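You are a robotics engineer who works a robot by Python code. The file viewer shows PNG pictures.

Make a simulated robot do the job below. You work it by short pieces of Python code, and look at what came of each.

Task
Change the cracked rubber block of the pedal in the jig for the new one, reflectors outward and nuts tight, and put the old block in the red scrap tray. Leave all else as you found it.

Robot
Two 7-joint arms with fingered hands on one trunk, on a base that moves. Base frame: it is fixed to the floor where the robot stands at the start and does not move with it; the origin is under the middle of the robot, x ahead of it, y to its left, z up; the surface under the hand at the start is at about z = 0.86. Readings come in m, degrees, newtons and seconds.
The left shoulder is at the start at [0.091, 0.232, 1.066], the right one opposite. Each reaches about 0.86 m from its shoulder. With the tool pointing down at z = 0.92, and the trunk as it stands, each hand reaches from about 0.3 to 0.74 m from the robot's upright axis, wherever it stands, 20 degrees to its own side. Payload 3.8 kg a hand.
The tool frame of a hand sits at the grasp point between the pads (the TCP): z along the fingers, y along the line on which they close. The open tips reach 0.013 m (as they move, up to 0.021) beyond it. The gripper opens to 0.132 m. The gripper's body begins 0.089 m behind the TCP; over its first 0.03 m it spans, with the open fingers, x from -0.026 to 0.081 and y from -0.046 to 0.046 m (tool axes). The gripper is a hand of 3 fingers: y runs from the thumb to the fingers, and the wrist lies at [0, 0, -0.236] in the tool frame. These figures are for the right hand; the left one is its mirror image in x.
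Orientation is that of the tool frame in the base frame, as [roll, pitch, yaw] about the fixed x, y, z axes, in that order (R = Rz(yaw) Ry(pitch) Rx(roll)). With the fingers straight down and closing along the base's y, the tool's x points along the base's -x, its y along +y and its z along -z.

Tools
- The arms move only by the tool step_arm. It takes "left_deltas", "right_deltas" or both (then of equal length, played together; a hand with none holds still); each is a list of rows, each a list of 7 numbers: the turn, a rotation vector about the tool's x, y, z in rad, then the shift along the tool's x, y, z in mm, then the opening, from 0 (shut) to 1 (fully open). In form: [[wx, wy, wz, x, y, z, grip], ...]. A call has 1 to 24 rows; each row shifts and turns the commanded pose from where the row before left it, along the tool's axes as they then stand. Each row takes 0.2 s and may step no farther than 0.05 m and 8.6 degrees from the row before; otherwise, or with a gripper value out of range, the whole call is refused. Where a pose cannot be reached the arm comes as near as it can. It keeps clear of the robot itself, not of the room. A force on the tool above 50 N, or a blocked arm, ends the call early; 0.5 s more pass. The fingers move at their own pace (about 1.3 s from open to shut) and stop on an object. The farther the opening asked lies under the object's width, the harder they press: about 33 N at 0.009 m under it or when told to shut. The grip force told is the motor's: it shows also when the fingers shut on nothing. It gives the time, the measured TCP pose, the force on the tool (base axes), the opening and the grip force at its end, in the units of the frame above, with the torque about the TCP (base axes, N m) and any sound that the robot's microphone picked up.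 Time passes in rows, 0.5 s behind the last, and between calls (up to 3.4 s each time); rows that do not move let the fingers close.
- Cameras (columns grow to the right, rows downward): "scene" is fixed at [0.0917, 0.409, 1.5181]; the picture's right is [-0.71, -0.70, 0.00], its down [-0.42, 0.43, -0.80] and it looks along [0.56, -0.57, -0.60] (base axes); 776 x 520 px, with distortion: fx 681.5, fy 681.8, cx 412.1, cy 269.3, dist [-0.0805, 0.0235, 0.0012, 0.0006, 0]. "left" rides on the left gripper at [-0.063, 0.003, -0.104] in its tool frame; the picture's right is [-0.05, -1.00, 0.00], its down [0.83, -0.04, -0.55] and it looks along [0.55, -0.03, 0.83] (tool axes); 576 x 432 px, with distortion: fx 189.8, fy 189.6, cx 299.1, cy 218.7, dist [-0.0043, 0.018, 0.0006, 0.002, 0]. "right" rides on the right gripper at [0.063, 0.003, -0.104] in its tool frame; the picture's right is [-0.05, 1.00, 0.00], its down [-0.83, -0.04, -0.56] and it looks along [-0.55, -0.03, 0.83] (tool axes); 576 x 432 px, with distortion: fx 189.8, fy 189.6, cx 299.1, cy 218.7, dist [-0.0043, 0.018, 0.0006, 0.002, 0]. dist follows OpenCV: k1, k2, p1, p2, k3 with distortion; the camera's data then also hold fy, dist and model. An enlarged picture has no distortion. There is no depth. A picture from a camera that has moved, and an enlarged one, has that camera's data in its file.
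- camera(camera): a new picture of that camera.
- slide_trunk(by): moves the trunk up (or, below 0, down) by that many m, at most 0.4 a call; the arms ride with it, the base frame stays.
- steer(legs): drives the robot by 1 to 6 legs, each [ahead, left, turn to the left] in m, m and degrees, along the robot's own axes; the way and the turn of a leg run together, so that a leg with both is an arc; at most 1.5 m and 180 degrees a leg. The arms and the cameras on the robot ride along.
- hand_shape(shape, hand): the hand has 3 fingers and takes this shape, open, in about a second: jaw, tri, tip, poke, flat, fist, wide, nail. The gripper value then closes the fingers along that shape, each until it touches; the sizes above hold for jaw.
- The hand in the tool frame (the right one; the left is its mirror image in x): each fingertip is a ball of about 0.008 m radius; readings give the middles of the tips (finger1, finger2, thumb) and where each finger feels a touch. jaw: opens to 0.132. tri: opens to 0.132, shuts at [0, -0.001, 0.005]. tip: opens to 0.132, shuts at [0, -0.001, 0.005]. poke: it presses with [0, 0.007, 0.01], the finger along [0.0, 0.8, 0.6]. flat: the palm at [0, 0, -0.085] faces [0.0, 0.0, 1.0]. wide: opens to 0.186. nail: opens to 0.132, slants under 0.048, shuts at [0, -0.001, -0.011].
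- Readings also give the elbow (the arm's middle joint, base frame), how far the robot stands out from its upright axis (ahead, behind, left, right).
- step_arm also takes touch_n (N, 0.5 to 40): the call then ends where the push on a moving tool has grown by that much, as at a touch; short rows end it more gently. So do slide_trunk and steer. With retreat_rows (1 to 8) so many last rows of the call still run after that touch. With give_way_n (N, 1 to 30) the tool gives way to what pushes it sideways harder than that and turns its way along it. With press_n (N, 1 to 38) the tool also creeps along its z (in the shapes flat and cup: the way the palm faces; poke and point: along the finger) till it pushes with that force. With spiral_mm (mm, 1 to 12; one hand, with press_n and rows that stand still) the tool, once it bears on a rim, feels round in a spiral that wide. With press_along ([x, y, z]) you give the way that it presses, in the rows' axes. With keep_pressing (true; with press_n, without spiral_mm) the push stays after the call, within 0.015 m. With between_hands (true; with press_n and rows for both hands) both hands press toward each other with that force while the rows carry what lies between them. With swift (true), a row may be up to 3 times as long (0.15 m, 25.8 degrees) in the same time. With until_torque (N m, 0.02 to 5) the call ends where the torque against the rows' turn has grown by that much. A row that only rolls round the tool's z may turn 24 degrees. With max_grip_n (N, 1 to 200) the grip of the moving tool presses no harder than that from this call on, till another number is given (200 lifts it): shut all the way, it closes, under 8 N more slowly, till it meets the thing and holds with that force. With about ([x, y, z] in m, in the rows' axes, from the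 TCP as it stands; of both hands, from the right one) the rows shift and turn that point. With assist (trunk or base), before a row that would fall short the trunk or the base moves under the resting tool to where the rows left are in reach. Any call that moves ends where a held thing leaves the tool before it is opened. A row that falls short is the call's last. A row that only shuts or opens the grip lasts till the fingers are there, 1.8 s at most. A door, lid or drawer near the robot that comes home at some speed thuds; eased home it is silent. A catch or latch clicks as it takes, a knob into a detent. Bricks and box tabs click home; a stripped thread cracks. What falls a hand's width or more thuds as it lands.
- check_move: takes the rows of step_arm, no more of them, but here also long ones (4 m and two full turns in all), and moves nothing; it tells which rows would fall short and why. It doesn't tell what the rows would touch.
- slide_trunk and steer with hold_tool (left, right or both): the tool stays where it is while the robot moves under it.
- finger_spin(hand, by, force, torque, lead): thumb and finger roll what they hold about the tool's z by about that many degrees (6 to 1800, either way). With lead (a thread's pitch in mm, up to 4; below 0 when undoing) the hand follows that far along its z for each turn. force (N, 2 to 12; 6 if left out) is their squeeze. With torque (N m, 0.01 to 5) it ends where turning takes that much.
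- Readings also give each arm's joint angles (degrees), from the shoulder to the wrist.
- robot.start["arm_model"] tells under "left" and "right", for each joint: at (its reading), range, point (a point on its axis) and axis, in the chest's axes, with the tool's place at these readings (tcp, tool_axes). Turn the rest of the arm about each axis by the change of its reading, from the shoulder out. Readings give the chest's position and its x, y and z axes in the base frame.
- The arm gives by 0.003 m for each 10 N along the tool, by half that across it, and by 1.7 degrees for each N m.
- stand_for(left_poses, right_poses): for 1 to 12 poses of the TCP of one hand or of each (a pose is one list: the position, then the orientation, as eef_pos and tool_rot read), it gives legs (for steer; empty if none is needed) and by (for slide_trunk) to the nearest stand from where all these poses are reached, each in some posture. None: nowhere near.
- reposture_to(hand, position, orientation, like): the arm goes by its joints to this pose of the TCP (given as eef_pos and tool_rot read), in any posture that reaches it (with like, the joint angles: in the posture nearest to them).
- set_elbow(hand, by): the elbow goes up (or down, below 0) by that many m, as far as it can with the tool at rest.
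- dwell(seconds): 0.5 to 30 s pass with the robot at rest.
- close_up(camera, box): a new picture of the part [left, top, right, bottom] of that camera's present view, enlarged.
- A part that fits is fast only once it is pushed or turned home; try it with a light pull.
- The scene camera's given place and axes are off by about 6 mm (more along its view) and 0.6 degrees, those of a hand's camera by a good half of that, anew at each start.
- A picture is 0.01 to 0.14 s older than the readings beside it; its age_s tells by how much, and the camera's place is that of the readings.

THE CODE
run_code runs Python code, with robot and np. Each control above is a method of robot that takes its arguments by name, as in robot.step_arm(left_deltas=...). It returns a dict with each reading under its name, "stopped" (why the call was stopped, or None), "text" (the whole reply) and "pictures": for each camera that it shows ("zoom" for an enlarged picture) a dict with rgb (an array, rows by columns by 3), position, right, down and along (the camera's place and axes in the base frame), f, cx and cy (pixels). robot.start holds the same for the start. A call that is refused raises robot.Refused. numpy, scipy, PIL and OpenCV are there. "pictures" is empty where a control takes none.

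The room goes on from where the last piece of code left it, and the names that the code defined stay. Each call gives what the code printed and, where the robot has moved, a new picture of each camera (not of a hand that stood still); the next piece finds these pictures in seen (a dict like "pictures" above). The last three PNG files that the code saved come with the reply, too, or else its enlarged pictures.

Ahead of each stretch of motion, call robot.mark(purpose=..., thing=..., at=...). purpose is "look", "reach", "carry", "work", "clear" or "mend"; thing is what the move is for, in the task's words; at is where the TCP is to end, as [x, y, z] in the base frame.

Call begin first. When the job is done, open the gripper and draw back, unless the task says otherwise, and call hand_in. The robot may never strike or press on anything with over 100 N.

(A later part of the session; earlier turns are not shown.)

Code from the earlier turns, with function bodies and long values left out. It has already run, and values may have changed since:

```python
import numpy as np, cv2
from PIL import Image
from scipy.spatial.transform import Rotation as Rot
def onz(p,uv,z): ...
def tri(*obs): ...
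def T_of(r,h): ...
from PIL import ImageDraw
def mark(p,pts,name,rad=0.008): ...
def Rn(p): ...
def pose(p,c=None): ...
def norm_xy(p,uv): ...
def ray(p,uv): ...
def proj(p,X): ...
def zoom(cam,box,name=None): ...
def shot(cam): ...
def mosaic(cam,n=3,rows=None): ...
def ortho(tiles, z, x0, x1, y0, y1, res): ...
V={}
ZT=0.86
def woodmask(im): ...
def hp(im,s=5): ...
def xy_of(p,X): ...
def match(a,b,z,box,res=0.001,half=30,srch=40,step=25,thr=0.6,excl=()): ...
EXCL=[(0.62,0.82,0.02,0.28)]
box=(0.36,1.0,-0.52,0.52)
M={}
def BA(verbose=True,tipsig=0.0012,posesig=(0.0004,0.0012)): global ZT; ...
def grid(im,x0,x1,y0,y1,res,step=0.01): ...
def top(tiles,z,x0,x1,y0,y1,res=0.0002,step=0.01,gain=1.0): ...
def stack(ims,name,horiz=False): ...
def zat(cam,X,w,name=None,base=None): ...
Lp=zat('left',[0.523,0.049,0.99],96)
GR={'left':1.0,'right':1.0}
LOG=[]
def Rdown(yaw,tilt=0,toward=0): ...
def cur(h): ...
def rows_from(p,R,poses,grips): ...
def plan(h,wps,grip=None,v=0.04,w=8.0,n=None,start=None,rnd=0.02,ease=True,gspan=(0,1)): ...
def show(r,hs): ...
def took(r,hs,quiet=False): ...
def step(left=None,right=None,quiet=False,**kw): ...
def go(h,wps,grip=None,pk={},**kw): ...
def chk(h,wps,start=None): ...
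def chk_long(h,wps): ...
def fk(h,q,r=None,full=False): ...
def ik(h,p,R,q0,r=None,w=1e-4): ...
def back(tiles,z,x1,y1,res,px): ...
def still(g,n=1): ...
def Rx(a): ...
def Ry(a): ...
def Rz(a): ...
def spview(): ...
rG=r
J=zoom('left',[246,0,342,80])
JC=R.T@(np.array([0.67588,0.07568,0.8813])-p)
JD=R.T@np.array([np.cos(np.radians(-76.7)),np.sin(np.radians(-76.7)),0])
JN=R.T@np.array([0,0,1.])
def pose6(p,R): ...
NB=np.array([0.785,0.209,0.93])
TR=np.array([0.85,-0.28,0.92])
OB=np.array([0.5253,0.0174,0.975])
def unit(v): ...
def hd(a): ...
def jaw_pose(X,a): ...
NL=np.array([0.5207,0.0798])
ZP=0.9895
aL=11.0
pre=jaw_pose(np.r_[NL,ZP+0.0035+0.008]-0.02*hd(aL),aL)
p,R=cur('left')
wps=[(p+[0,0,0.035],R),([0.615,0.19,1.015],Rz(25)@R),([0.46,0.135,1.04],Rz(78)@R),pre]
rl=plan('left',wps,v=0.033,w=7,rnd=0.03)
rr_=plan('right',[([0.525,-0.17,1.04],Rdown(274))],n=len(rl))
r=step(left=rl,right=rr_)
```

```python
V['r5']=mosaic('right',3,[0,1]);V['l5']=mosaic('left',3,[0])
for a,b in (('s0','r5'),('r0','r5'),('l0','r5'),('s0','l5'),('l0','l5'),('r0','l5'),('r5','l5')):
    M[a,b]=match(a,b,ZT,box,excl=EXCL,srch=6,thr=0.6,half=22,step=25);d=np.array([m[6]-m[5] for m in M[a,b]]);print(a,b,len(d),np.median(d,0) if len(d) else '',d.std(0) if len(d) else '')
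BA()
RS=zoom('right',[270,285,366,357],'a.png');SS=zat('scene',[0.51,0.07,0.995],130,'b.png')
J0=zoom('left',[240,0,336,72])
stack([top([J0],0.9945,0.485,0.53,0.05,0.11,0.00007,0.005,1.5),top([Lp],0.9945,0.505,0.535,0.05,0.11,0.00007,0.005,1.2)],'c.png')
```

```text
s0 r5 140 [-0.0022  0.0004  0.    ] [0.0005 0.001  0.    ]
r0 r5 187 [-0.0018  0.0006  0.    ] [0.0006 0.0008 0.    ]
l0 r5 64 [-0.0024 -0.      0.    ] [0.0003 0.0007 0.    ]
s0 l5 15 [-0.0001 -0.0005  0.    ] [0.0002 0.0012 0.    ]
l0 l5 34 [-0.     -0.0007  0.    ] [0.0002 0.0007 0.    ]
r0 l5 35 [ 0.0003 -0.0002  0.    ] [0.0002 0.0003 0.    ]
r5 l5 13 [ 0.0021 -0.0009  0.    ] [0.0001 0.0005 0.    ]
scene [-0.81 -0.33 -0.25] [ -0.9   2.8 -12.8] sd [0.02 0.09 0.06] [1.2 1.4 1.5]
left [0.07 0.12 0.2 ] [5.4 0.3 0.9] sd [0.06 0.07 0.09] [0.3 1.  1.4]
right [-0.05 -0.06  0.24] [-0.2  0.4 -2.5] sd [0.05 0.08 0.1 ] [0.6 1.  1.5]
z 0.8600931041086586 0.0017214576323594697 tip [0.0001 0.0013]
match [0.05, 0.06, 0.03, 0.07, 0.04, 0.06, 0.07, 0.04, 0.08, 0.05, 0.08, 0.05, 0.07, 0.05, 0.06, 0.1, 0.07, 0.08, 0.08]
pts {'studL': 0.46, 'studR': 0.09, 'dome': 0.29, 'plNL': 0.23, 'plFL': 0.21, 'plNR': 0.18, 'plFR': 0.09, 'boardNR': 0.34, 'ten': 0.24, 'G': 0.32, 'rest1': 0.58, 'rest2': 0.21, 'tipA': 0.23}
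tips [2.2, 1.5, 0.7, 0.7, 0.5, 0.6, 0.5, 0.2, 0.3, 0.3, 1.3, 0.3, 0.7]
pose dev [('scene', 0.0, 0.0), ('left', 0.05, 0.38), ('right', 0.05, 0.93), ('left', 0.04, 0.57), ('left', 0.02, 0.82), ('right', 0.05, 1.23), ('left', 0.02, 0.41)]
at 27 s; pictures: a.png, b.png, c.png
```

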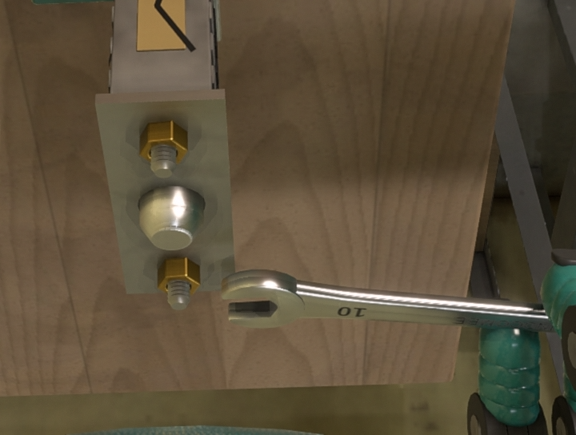

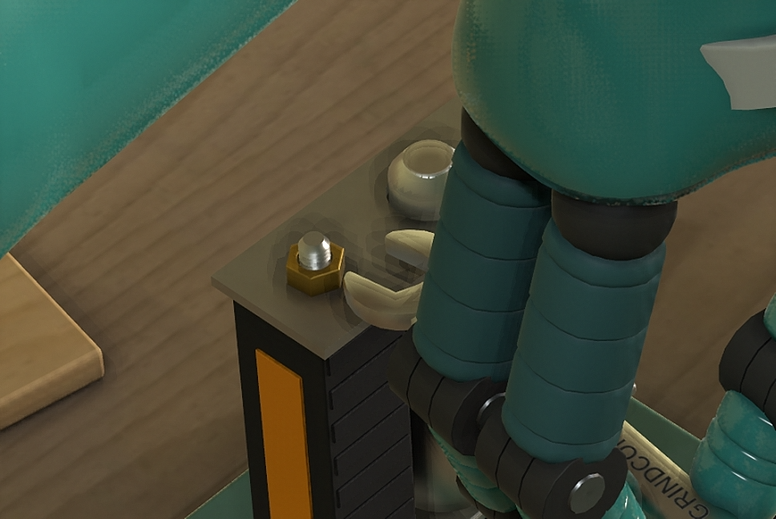

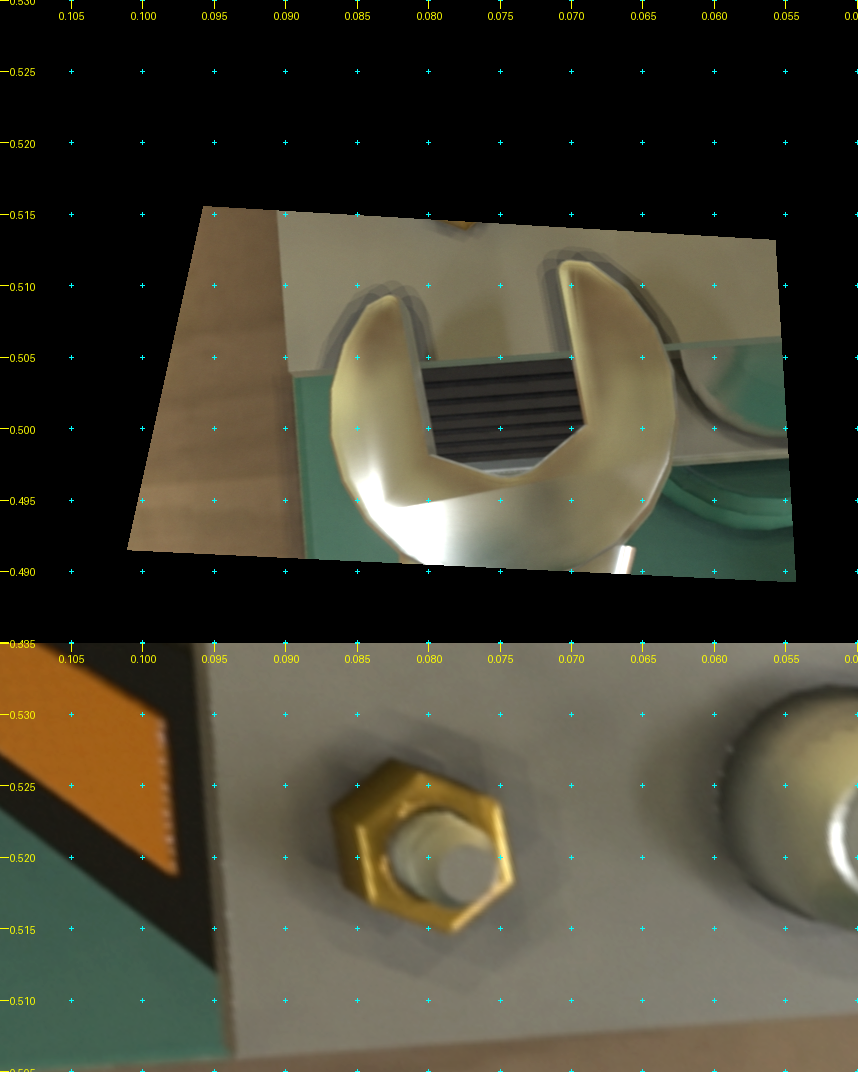

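```python
def crop(p,box,k,name=None,gain=1.0):
    im=Image.fromarray(np.clip(p['rgb']*float(gain),0,255).astype(np.uint8)).crop(box).resize(((box[2]-box[0])*k,(box[3]-box[1])*k),Image.BICUBIC);d=ImageDraw.Draw(im)
    for u in range(-(-box[0]//20)*20,box[2],20):
        d.text(((u-box[0]+.5)*k-8,0),str(u),fill=(255,255,0))
        for v in range(-(-box[1]//20)*20,box[3],20):
            x,y=(u-box[0]+.5)*k,(v-box[1]+.5)*k;d.line([x-3,y,x+3,y],fill=(0,255,255));d.line([x,y-3,x,y+3],fill=(0,255,255))
    for v in range(-(-box[1]//20)*20,box[3],20): d.text((0,(v-box[1]+.5)*k-5),str(v),fill=(255,255,0))
    if name: im.save(name)
    return im
crop(RS,(110,230,330,340),5,'a.png',1.4);crop(SS,(205,200,440,370),5,'b.png',1.4)
```

```text
at 27 s; pictures: a.png, b.png
```

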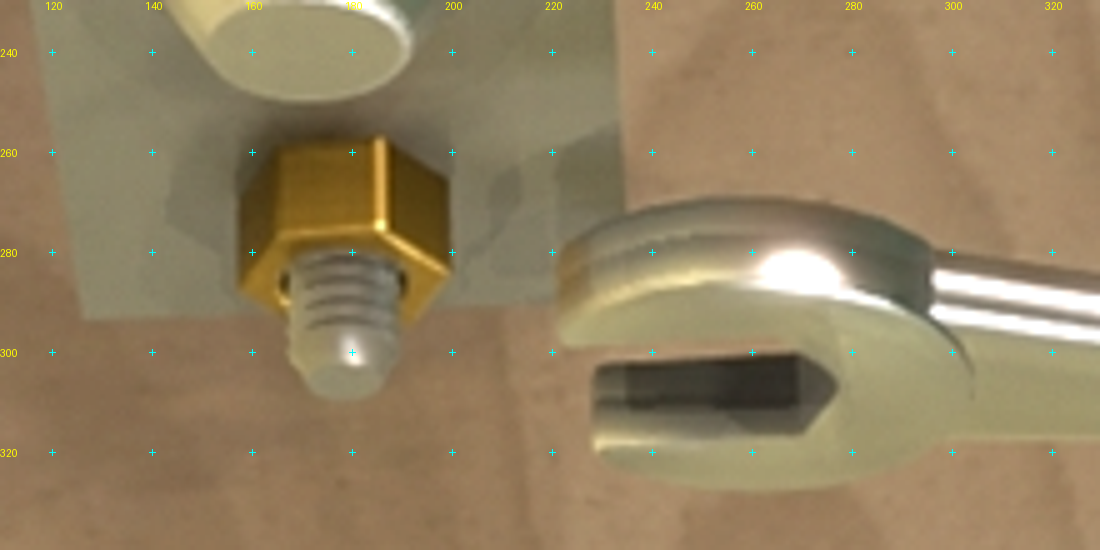

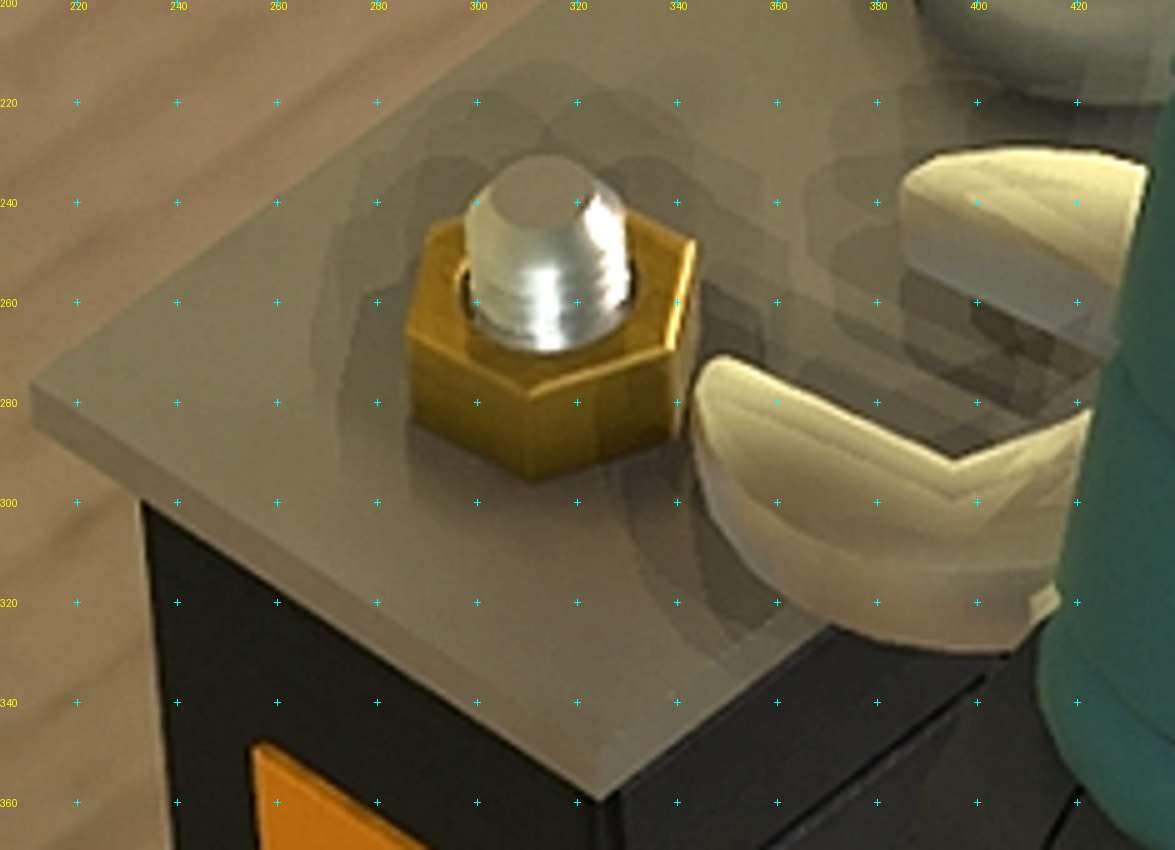

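```python
Q={}
for n,a,b in [('stud',(313,238),(178.5,305.5)),('B',(338.5,270),(199.5,283.5)),('C',(343,248),(186,275)),('E',(291,246),(157.5,287)),('plFL',(211,276),(126,293)),
  ('cornL',(395.5,292),(270,316.5)),('tipL',(349,271),(229,318)),('tipR',(386,237),(222.5,298))]:
    Q[n],e=tri((SS,a),(RS,b));print(n,Q[n],e)
for n,uv in dict(A=(311,278),B=(338.5,270),C=(343,248),F=(286,266),E=(291,246)).items():
    X=onz(SS,uv,Q['B'][2]);c=(onz(SS,(338.5,270),Q['B'][2])+onz(SS,(291,246),Q['B'][2]))/2;print(n,X,np.degrees(np.arctan2(X[1]-c[1],X[0]-c[0]))%60,np.linalg.norm(X-c))
p,R=cur('left');print('jaw by hand',p+R@JC,np.degrees(np.arctan2(*(R@JD)[[1,0]])))
d=Q['tipL']-Q['cornL'];print('dir',np.degrees(np.arctan2(d[1],d[0])),d)
jc=Q['cornL']+0.0032*hd(11)-0.00515*hd(101);print('jaw top centre',jc,'nut top centre',(Q['B']+Q['E'])/2)
# jaw features in the left camera: now and at the grasp
Image.fromarray(np.hstack([J['rgb'],zoom('left',[246,0,342,80])['rgb']])).save('a.png')
```

```text
stud [0.5192 0.0798 1.    ] [0.0004, 0.0004]
B [0.5137 0.0788 0.995 ] [0.0003, 0.0003]
C [0.5174 0.0744 0.9951] [0.0004, 0.0004]
E [0.5247 0.0808 0.995 ] [0.0004, 0.0004]
plFL [0.5332 0.0937 0.9903] [0.0003, 0.0003]
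cornL [0.4958 0.08   1.0025] [0.0004, 0.0004]
tipL [0.5062 0.0821 1.002 ] [0.0005, 0.0005]
tipR [0.5082 0.0713 1.0021] [0.0004, 0.0004]
A [0.5161 0.0838 0.995 ] 11.816033049168311 0.005331072947532916
B [0.5141 0.0787 0.995 ] 10.540004977123232 0.005659193680911353
C [0.5179 0.0743 0.995 ] 12.58921482407132 0.005766648778200437
F [0.5218 0.085  0.995 ] 7.4801142343116425 0.0056120894399937764
E [0.5252 0.0808 0.995 ] 10.540004977123038 0.005659193680911462
jaw by hand [0.5019 0.0762 1.0012] 11.000376139880988
dir 11.204309625841672 [ 0.0105  0.0021 -0.0005]
jaw top centre [0.4999 0.0755 1.0025] nut top centre [0.5192 0.0798 0.995 ]
at 27 s; pictures: a.png
```

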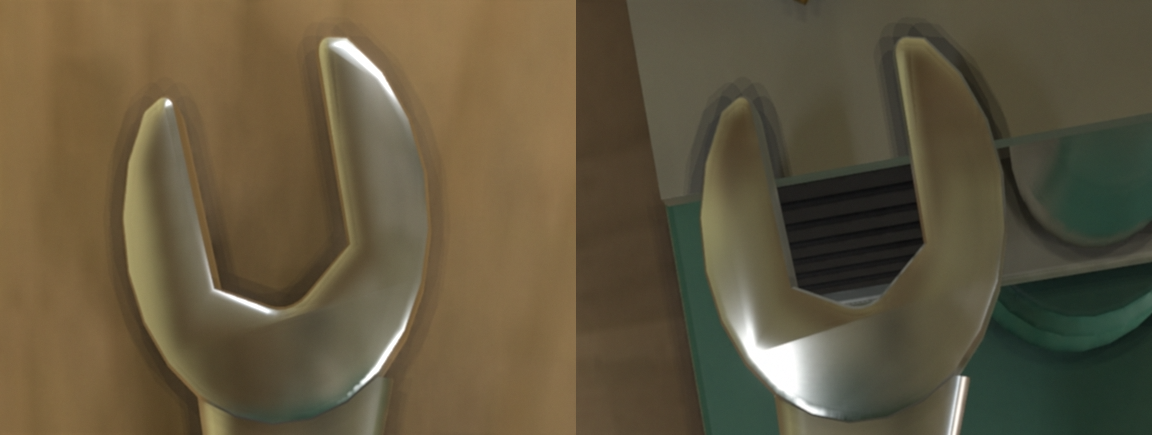

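```python
def rel(h,d,dyaw=0,about=None):
    p,R=cur(h);Q=Rz(dyaw)
    if about is not None: p=np.array(about)+Q@(p-np.array(about))
    return (p+np.array(d),Q@R)
tgt=rel('left',0.0085*hd(11)+0.0005*hd(101)+[0,0,-0.0066])
robot.mark(purpose='work',thing='spanner onto the left nut',at=[float(v) for v in tgt[0]+0.011*hd(11)])
r=go('left',[tgt],pk=dict(n=4))
def look3(X=None,names=('a.png','b.png','c.png')):
    global J0,RS,SS
    J0=zoom('left',[240,0,336,72]);RS=zoom('right',[270,285,366,357]);SS=zat('scene',[0.51,0.07,0.995],130)
    top([J0],0.995,0.495,0.53,0.06,0.10,0.00005,0.005,1.5).save(names[0])
    crop(RS,(110,230,330,340),5,names[1],1.4);crop(SS,(205,200,440,370),5,names[2],1.4)
look3()
```

```text
t 28.0 left [0.427, 0.0828, 1.0004] [176.9, -0.2, 174.6] F [0.1, 0.2, -0.2] M [-0.01, 0.01, -0.01] w 0.0061 gf 16.4
{'left_touch': [[-0.0125, 0.0057, 0.0051], [0.0127, 0.0058, 0.0057], [-0.0001, -0.005, 0.0035]], "left joints allow a turn about the tool's z of": [160.0, -200.0]}
at 28 s; pictures: scene, left, a.png, b.png, c.png
```

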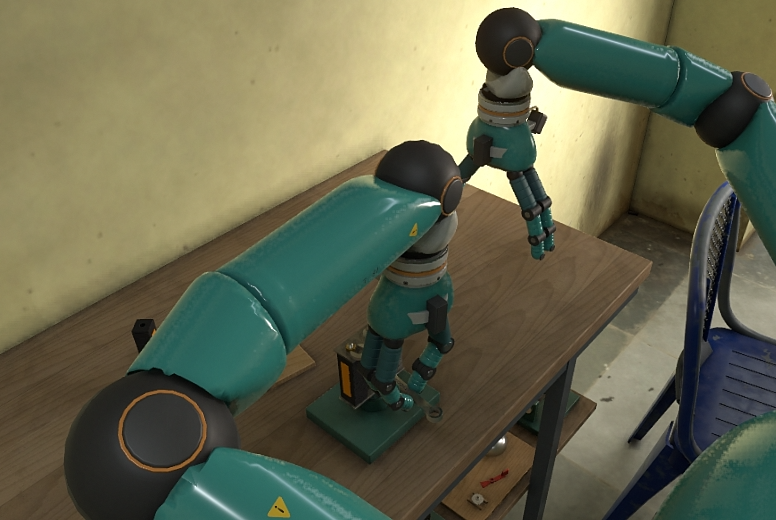

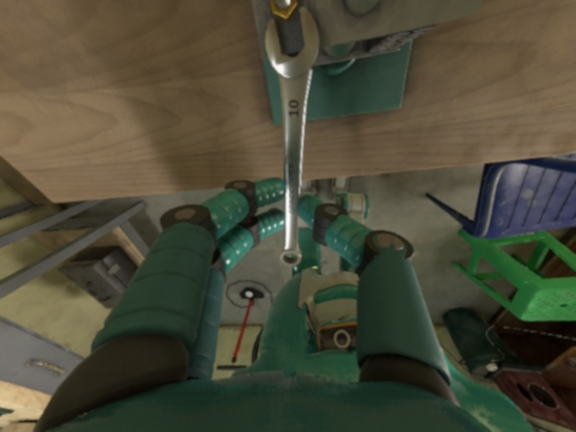

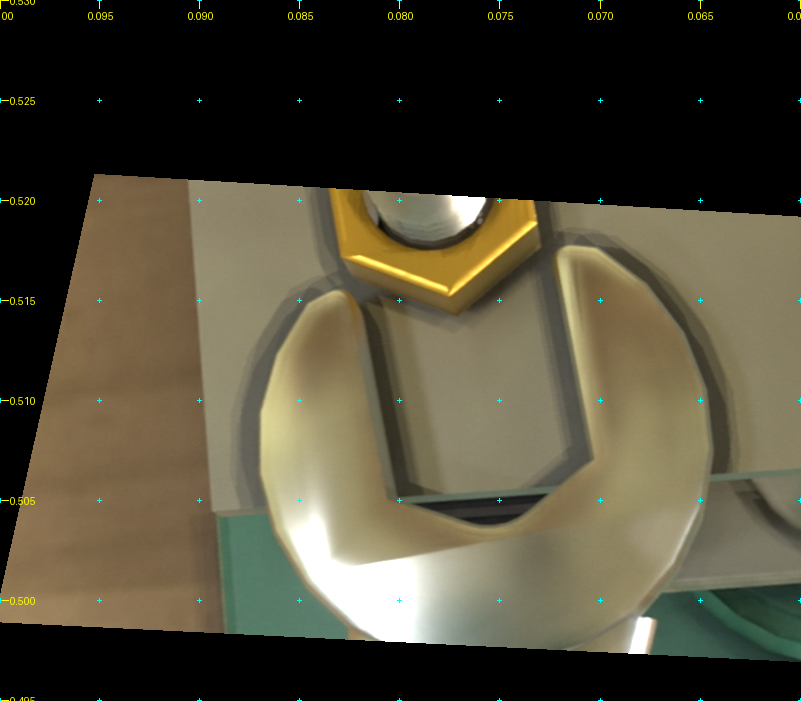

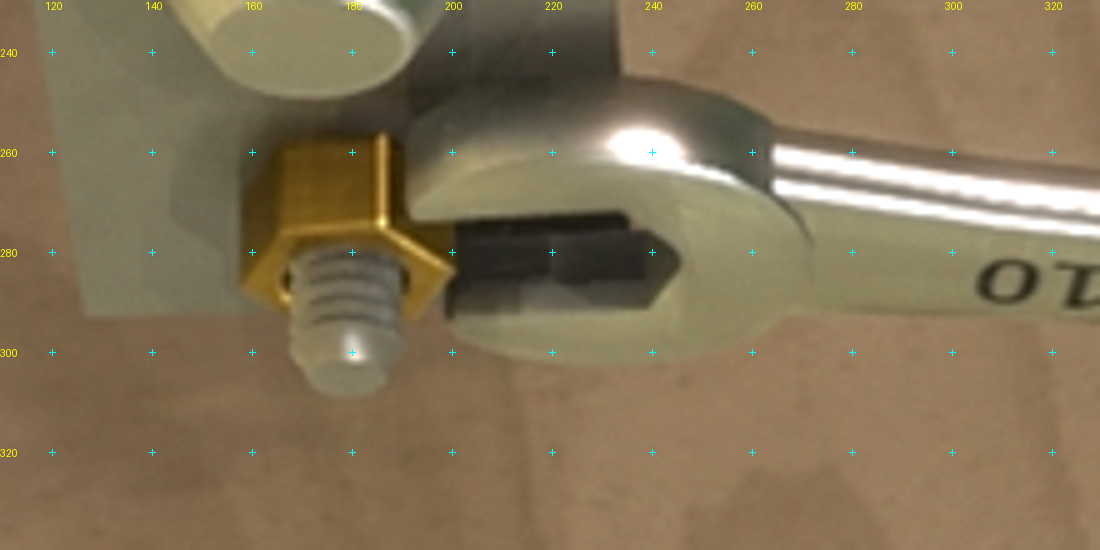

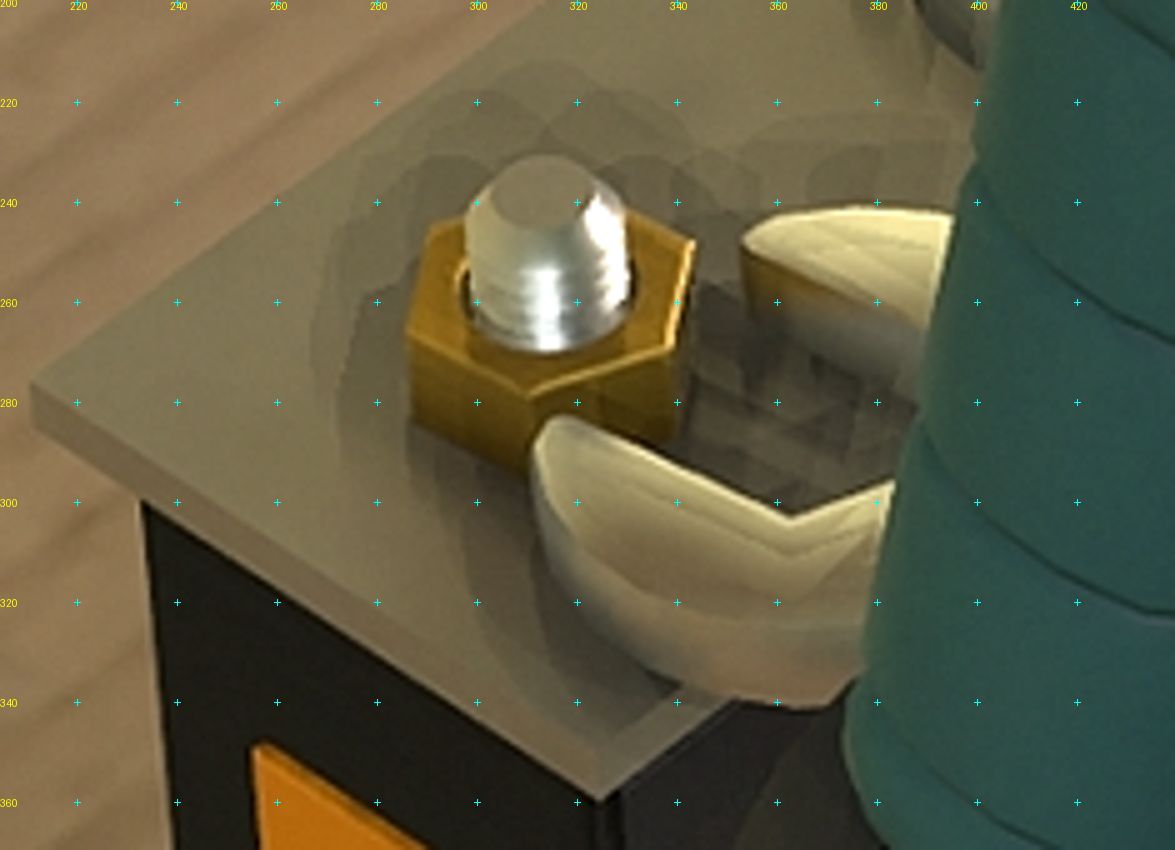

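```python
w1=rel('left',0.001*hd(11)+0.0004*hd(101));w2=rel('left',0.0122*hd(11)+0.0004*hd(101))
r=go('left',[w1,w2],pk=dict(n=7,rnd=0),touch_n=4)
look3()
```

```text
t 29.6 left [0.4398, 0.0849, 1.0011] [176.9, -0.3, 174.6] F [-0.7, 0.4, 0.3] M [0.02, 0.0, 0.01] w 0.0055 gf 16.0
{'left_touch': [[-0.0116, 0.0049, 0.005], [0.0111, 0.0053, 0.0058], [0.0004, -0.0069, 0.0051]], "left joints allow a turn about the tool's z of": [160.0, -200.0]}
at 30 s; pictures: scene, left, a.png, b.png, c.png
```

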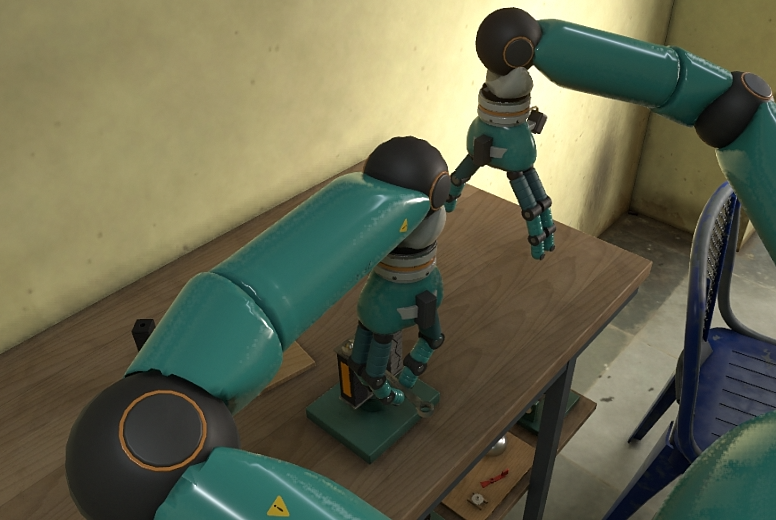

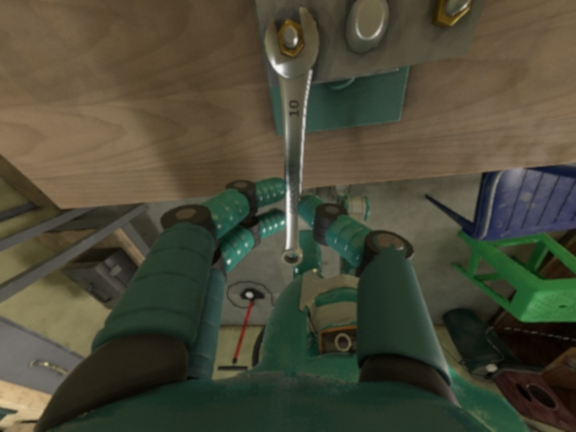

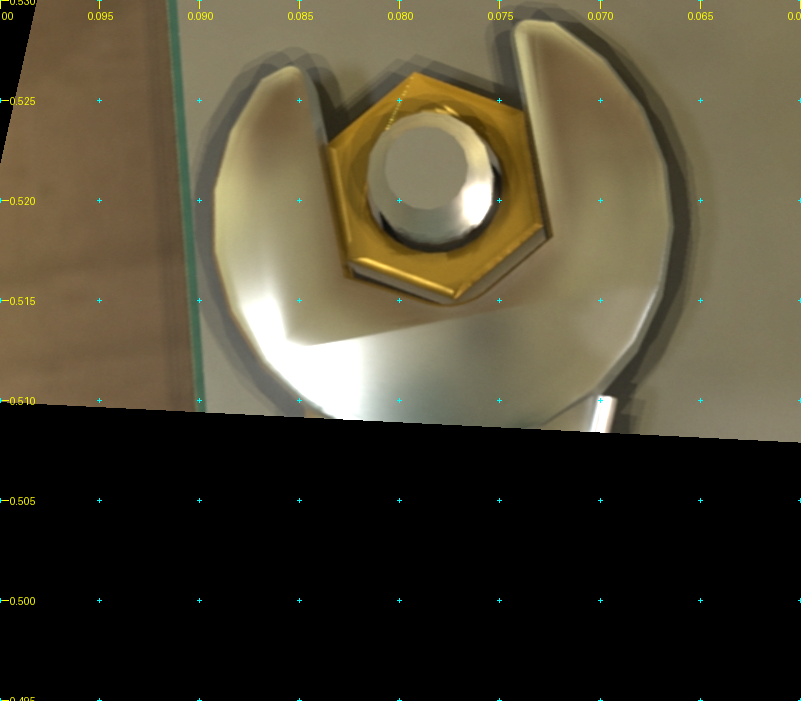

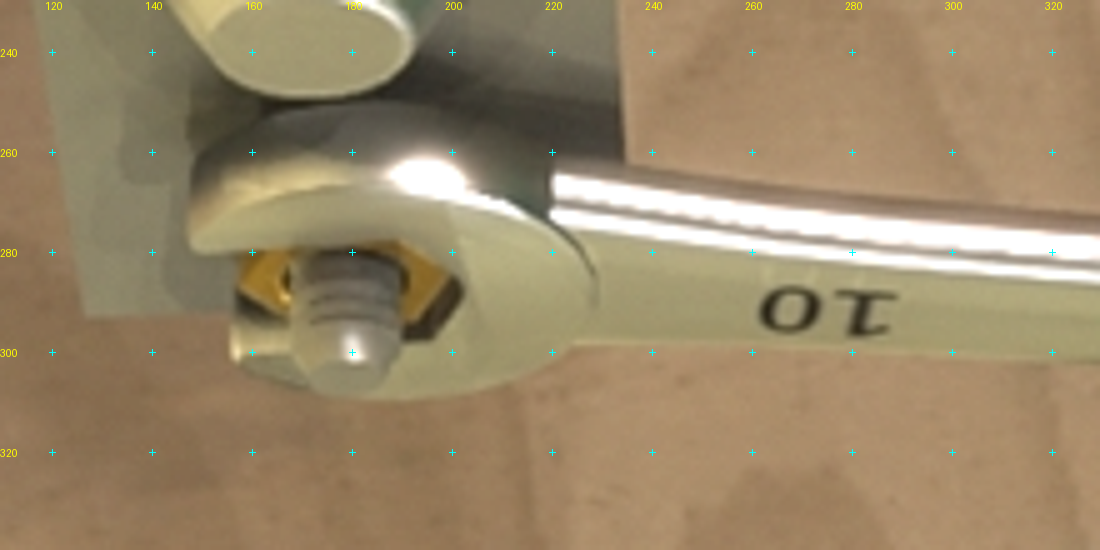

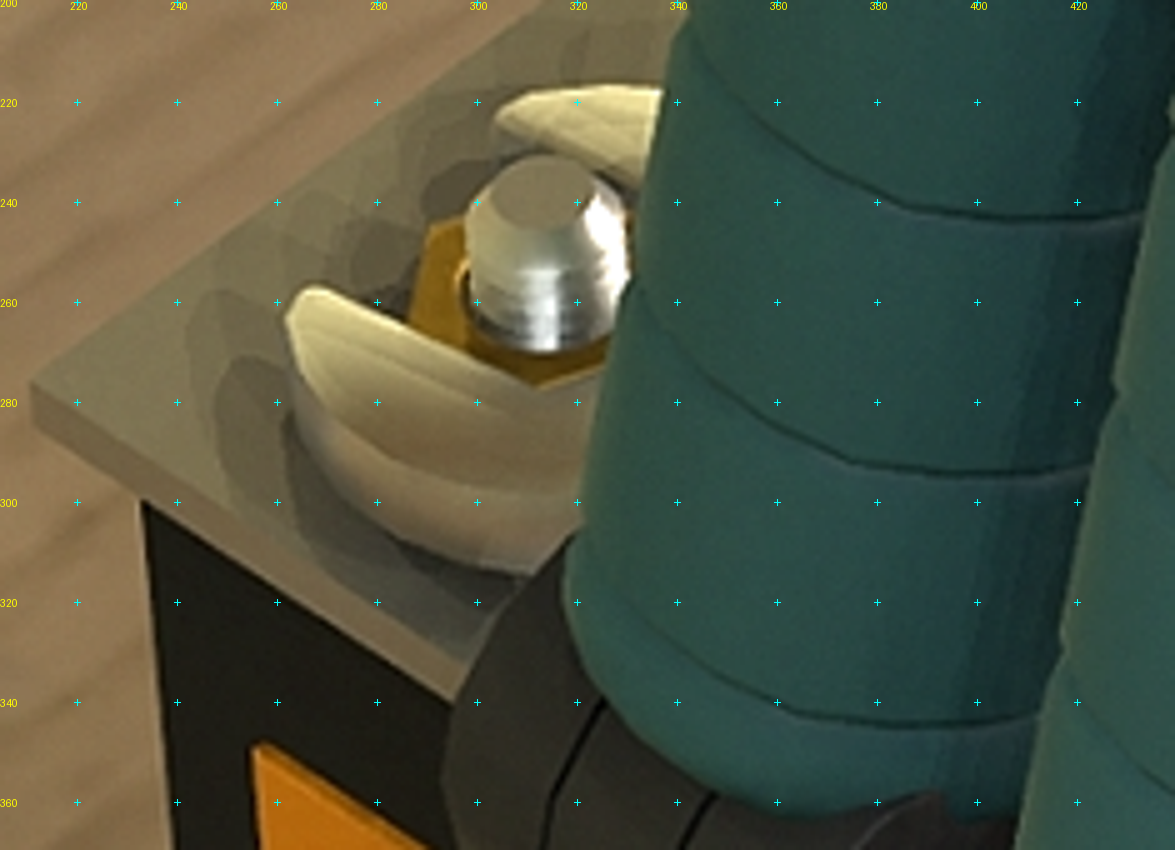

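```python
def nut_torque(r):
    p,R=T_of(r,'left');X=p+R@JC;F=np.array(r.get('left_mean force',r['left_ft_force']));Mo=np.array(r['left_moment'])
    return float((Mo+np.cross(p-X,F))[2])
def turn(deg,n,dz=0,hold=2,push=0,**kw):
    ax=unit(JN)*np.radians(deg/n);sh=unit(JN)*dz/n*1e3+unit(JD)*push/n*1e3
    rows=[[float(v) for v in np.r_[ax,sh,GR['left']]] for _ in range(n)]+still(GR['left'],hold)
    r=step(left=rows,about=[float(v) for v in JC],quiet=True,**kw)
    if r['stopped']: print(r['stopped'])
    print('yaw',r['left_tool_rot'],r['left_eef_pos'],'Tnut %.2f'%nut_torque(r),'F',r.get('left_mean force',r['left_ft_force']),'M',r['left_moment'],'gf',r['left_finger_force'],'\n   tips',r['left_fingertips'],r.get('left_touch'),{k:v for k,v in r.items() if 'sound' in k or 'heard' in k})
    return r
robot.mark(purpose='work',thing='loosen the left nut',at=[0.4525,0.0375,1.0005])
r=turn(6,3,dz=-0.0006,hold=0)
r=turn(4,2,hold=0)
look3()
```

```text
yaw [176.9, -0.3, -179.2] [0.4411, 0.0753, 1.002] Tnut -0.13 F [-2.5, 1.2, -0.1] M [0.02, 0.04, -0.02] gf 16.1 
   tips [[-0.0125, 0.0118, 0.0049], [0.0126, 0.0105, 0.0047], [0.0002, -0.0123, 0.0036]] [[-0.0115, 0.0048, 0.0048], [0.0106, 0.0053, 0.0059], [-0.0001, -0.0056, 0.0045]] {}
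yaw [176.8, -0.2, -175.6] [0.4408, 0.0699, 1.001] Tnut -0.09 F [-3.7, 1.0, 0.4] M [0.01, 0.03, 0.03] gf 15.8 
   tips [[-0.0125, 0.0118, 0.0049], [0.0118, 0.0106, 0.0054], [0.0002, -0.0123, 0.0036]] [[-0.0119, 0.0051, 0.0049], [0.0121, 0.0048, 0.0045], [-0.0001, -0.0058, 0.005]] {}
at 31 s; pictures: scene, left, a.png, b.png, c.png
```

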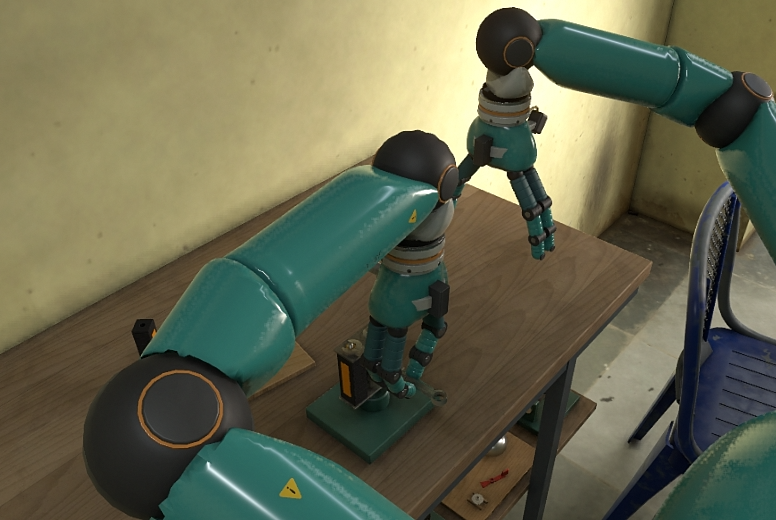

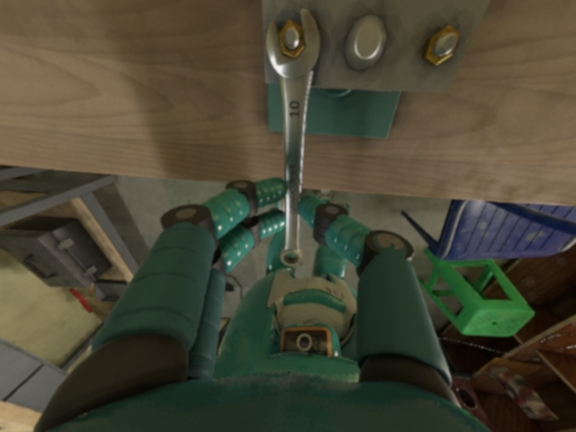

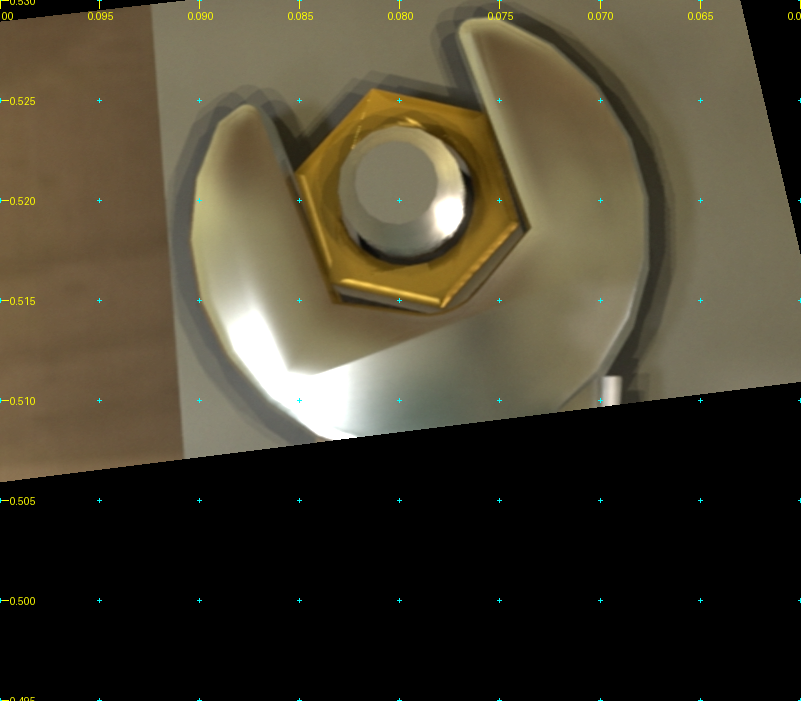

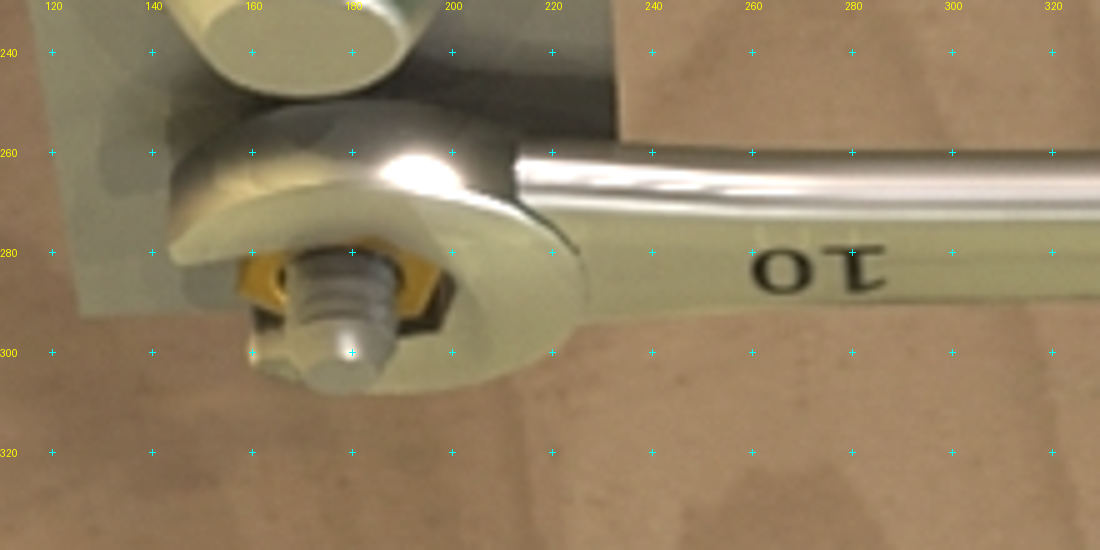

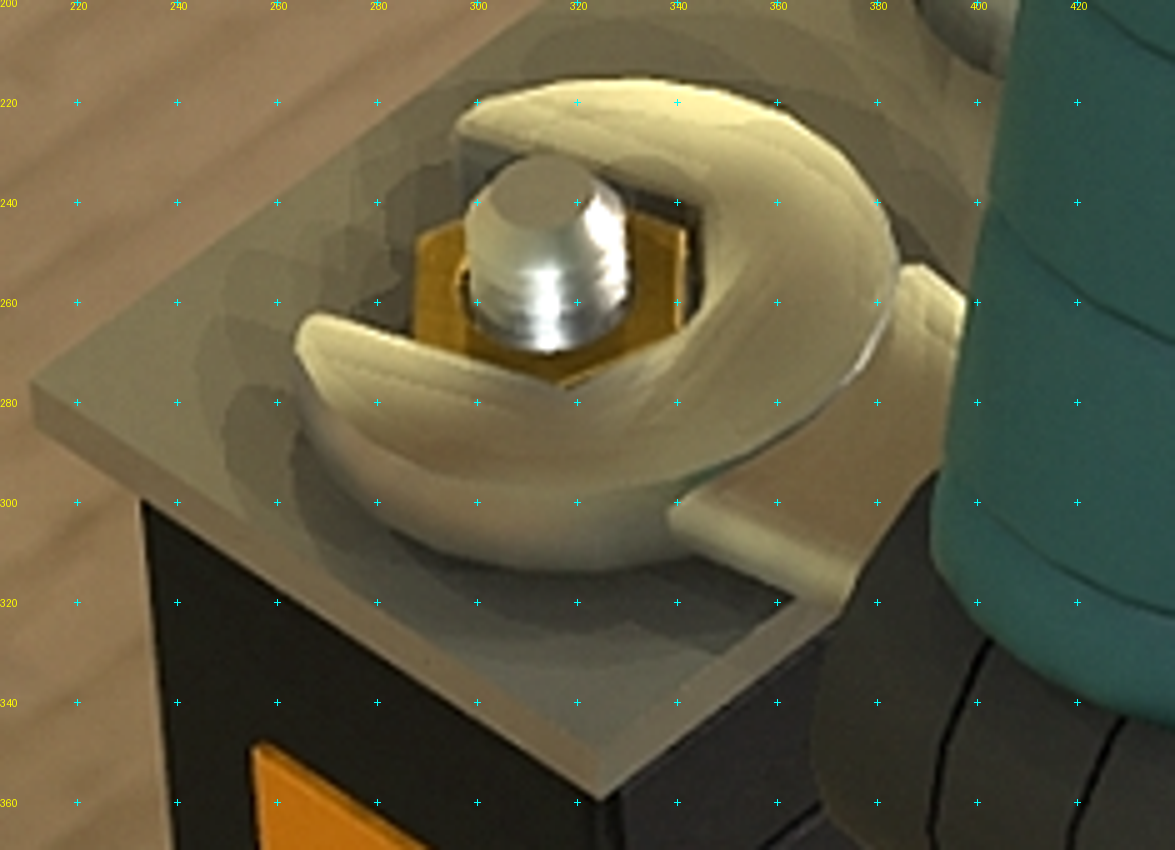

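```python
r=turn(10,3,hold=2,push=-0.0003)
r=turn(15,4,hold=2)
J0=zoom('left',[240,0,336,72]);top([J0],0.995,0.50,0.54,0.06,0.10,0.00005,0.005,1.5).save('a.png')
J1=zoom('left',[380,30,500,150]);top([J1],0.995,0.505,0.545,0.0,0.04,0.00005,0.005,1.5).save('b.png')
```

```text
yaw [176.7, -0.2, -164.9] [0.4435, 0.0559, 1.0002] Tnut -0.03 F [-2.79, -0.09, 0.03] M [-0.04, 0.0, 0.03] gf 15.9 
   tips [[-0.0125, 0.0118, 0.0049], [0.0118, 0.0106, 0.0054], [0.0002, -0.0123, 0.0036]] [[-0.0116, 0.0054, 0.0046], [0.0102, 0.005, 0.0051], [0.0004, -0.0059, 0.005]] {}
yaw [176.6, -0.2, -150.5] [0.4512, 0.0377, 1.0001] Tnut -0.05 F [-2.52, -0.8, -0.19] M [0.01, -0.02, 0.0] gf 16.5 
   tips [[-0.0125, 0.0118, 0.0049], [0.0118, 0.0106, 0.0054], [0.0002, -0.0123, 0.0036]] [[-0.0121, 0.0046, 0.0052], [0.0117, 0.0054, 0.0047], [0.0002, -0.0068, 0.0053]] {}
at 34 s; pictures: scene, left, a.png, b.png
```

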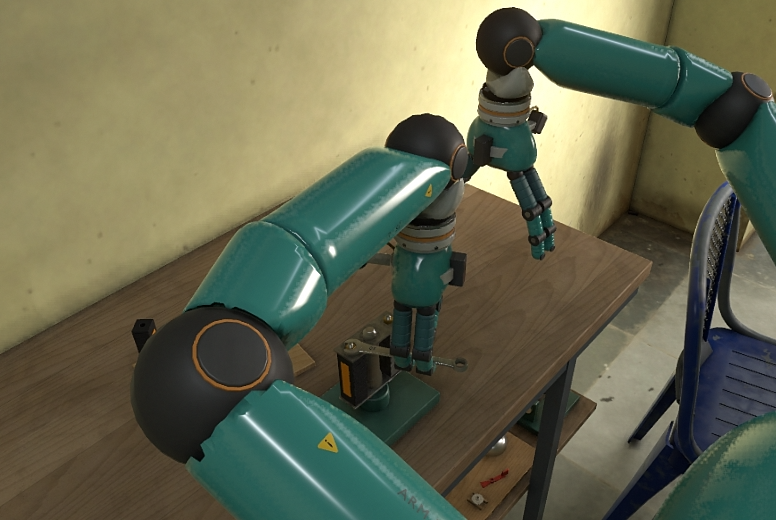

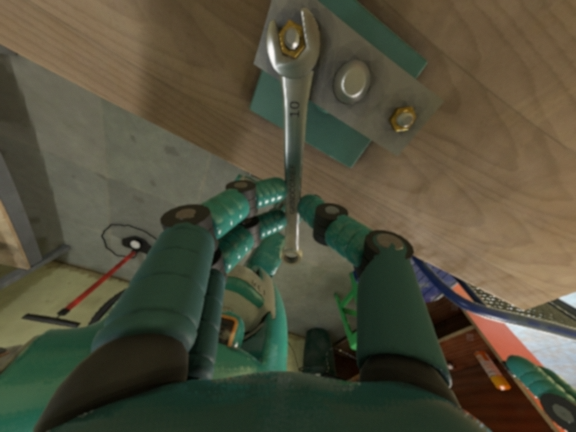

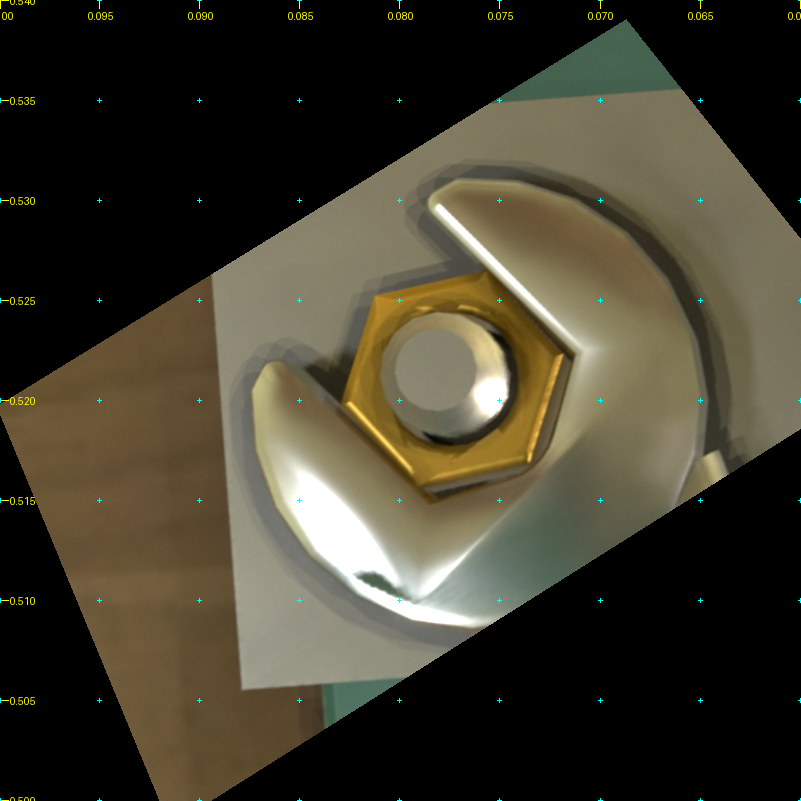

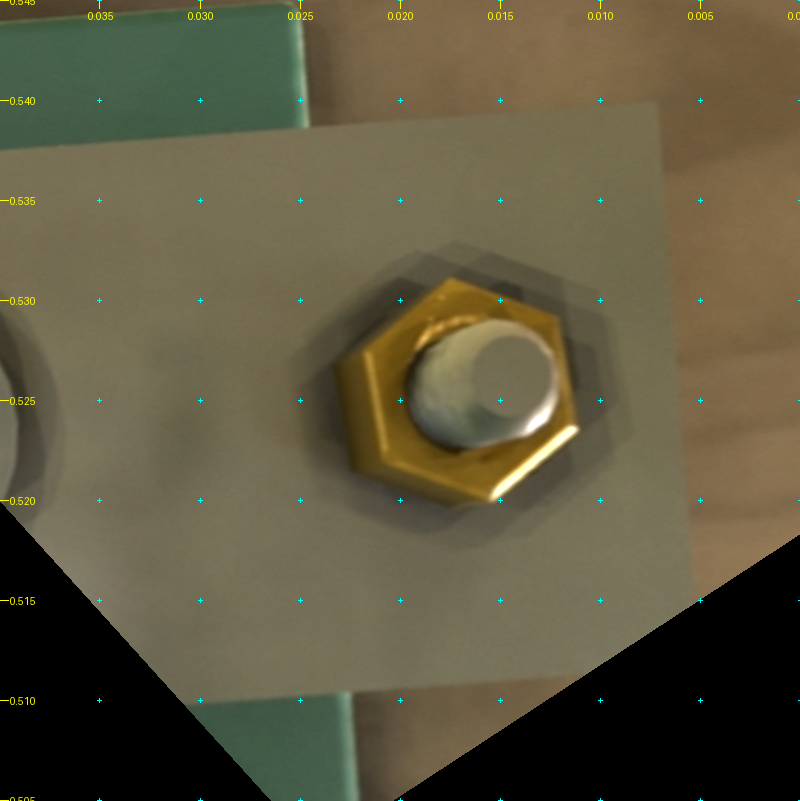

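```python
XS=np.array([T_of(q,'left')[0]+T_of(q,'left')[1]@JC for q in LOG[-5:]]);print(XS,XS.mean(0))
XL=XS[-1].copy();XR=np.r_[XS.mean(0)[:2]+[0.00456,-0.06203],0.9945]
a0=46
wps=[jaw_pose(XL-0.012*hd(a0),a0),jaw_pose(XL-0.024*hd(30)+[0,-0.008,0.004],36),jaw_pose(XR-0.025*hd(10)+[0,0.005,0.003],14),jaw_pose(XR-0.0125*hd(10),10)]
robot.mark(purpose='carry',thing='spanner to the right nut',at=[float(v) for v in wps[-1][0]])
r=go('left',wps,pk=dict(v=0.008,w=5,rnd=0.006))
def look3(N,zt=0.995):
    global J0,RS,SS
    J0=zoom('left',[240,0,336,72]);X=np.r_[N[:2],0.995];RS=zat('right',X,96);SS=zat('scene',X,130)
    top([J0],zt,X[0]-0.025,X[0]+0.012,X[1]-0.02,X[1]+0.02,0.00005,0.005,1.5).save('a.png')
    u,v=proj(RS,X).astype(int);crop(RS,(u-90,v-60,u+130,v+50),5,'b.png',1.4)
    u,v=proj(SS,X).astype(int);crop(SS,(u-100,v-70,u+130,v+100),4,'c.png',1.4)
look3(XR)
```

```text
[[0.5205 0.0807 0.9952]
 [0.5217 0.0798 0.9961]
 [0.521  0.0795 0.9952]
 [0.5205 0.0802 0.9944]
 [0.5198 0.0804 0.9943]] [0.5207 0.0801 0.9951]
t 36.5 left [0.4333, 0.0211, 1.0005] [176.9, 0.3, 173.9] F [-0.3, 0.1, -0.3] M [-0.01, 0.04, -0.02] w 0.0051 gf 16.3
{'left_touch': [[-0.0122, 0.0052, 0.0044], [0.0116, 0.0054, 0.0045], [0.0004, -0.006, 0.006]], "left joints allow a turn about the tool's z of": [160.0, -200.0]}
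at 37 s; pictures: scene, left, a.png, b.png, c.png
```

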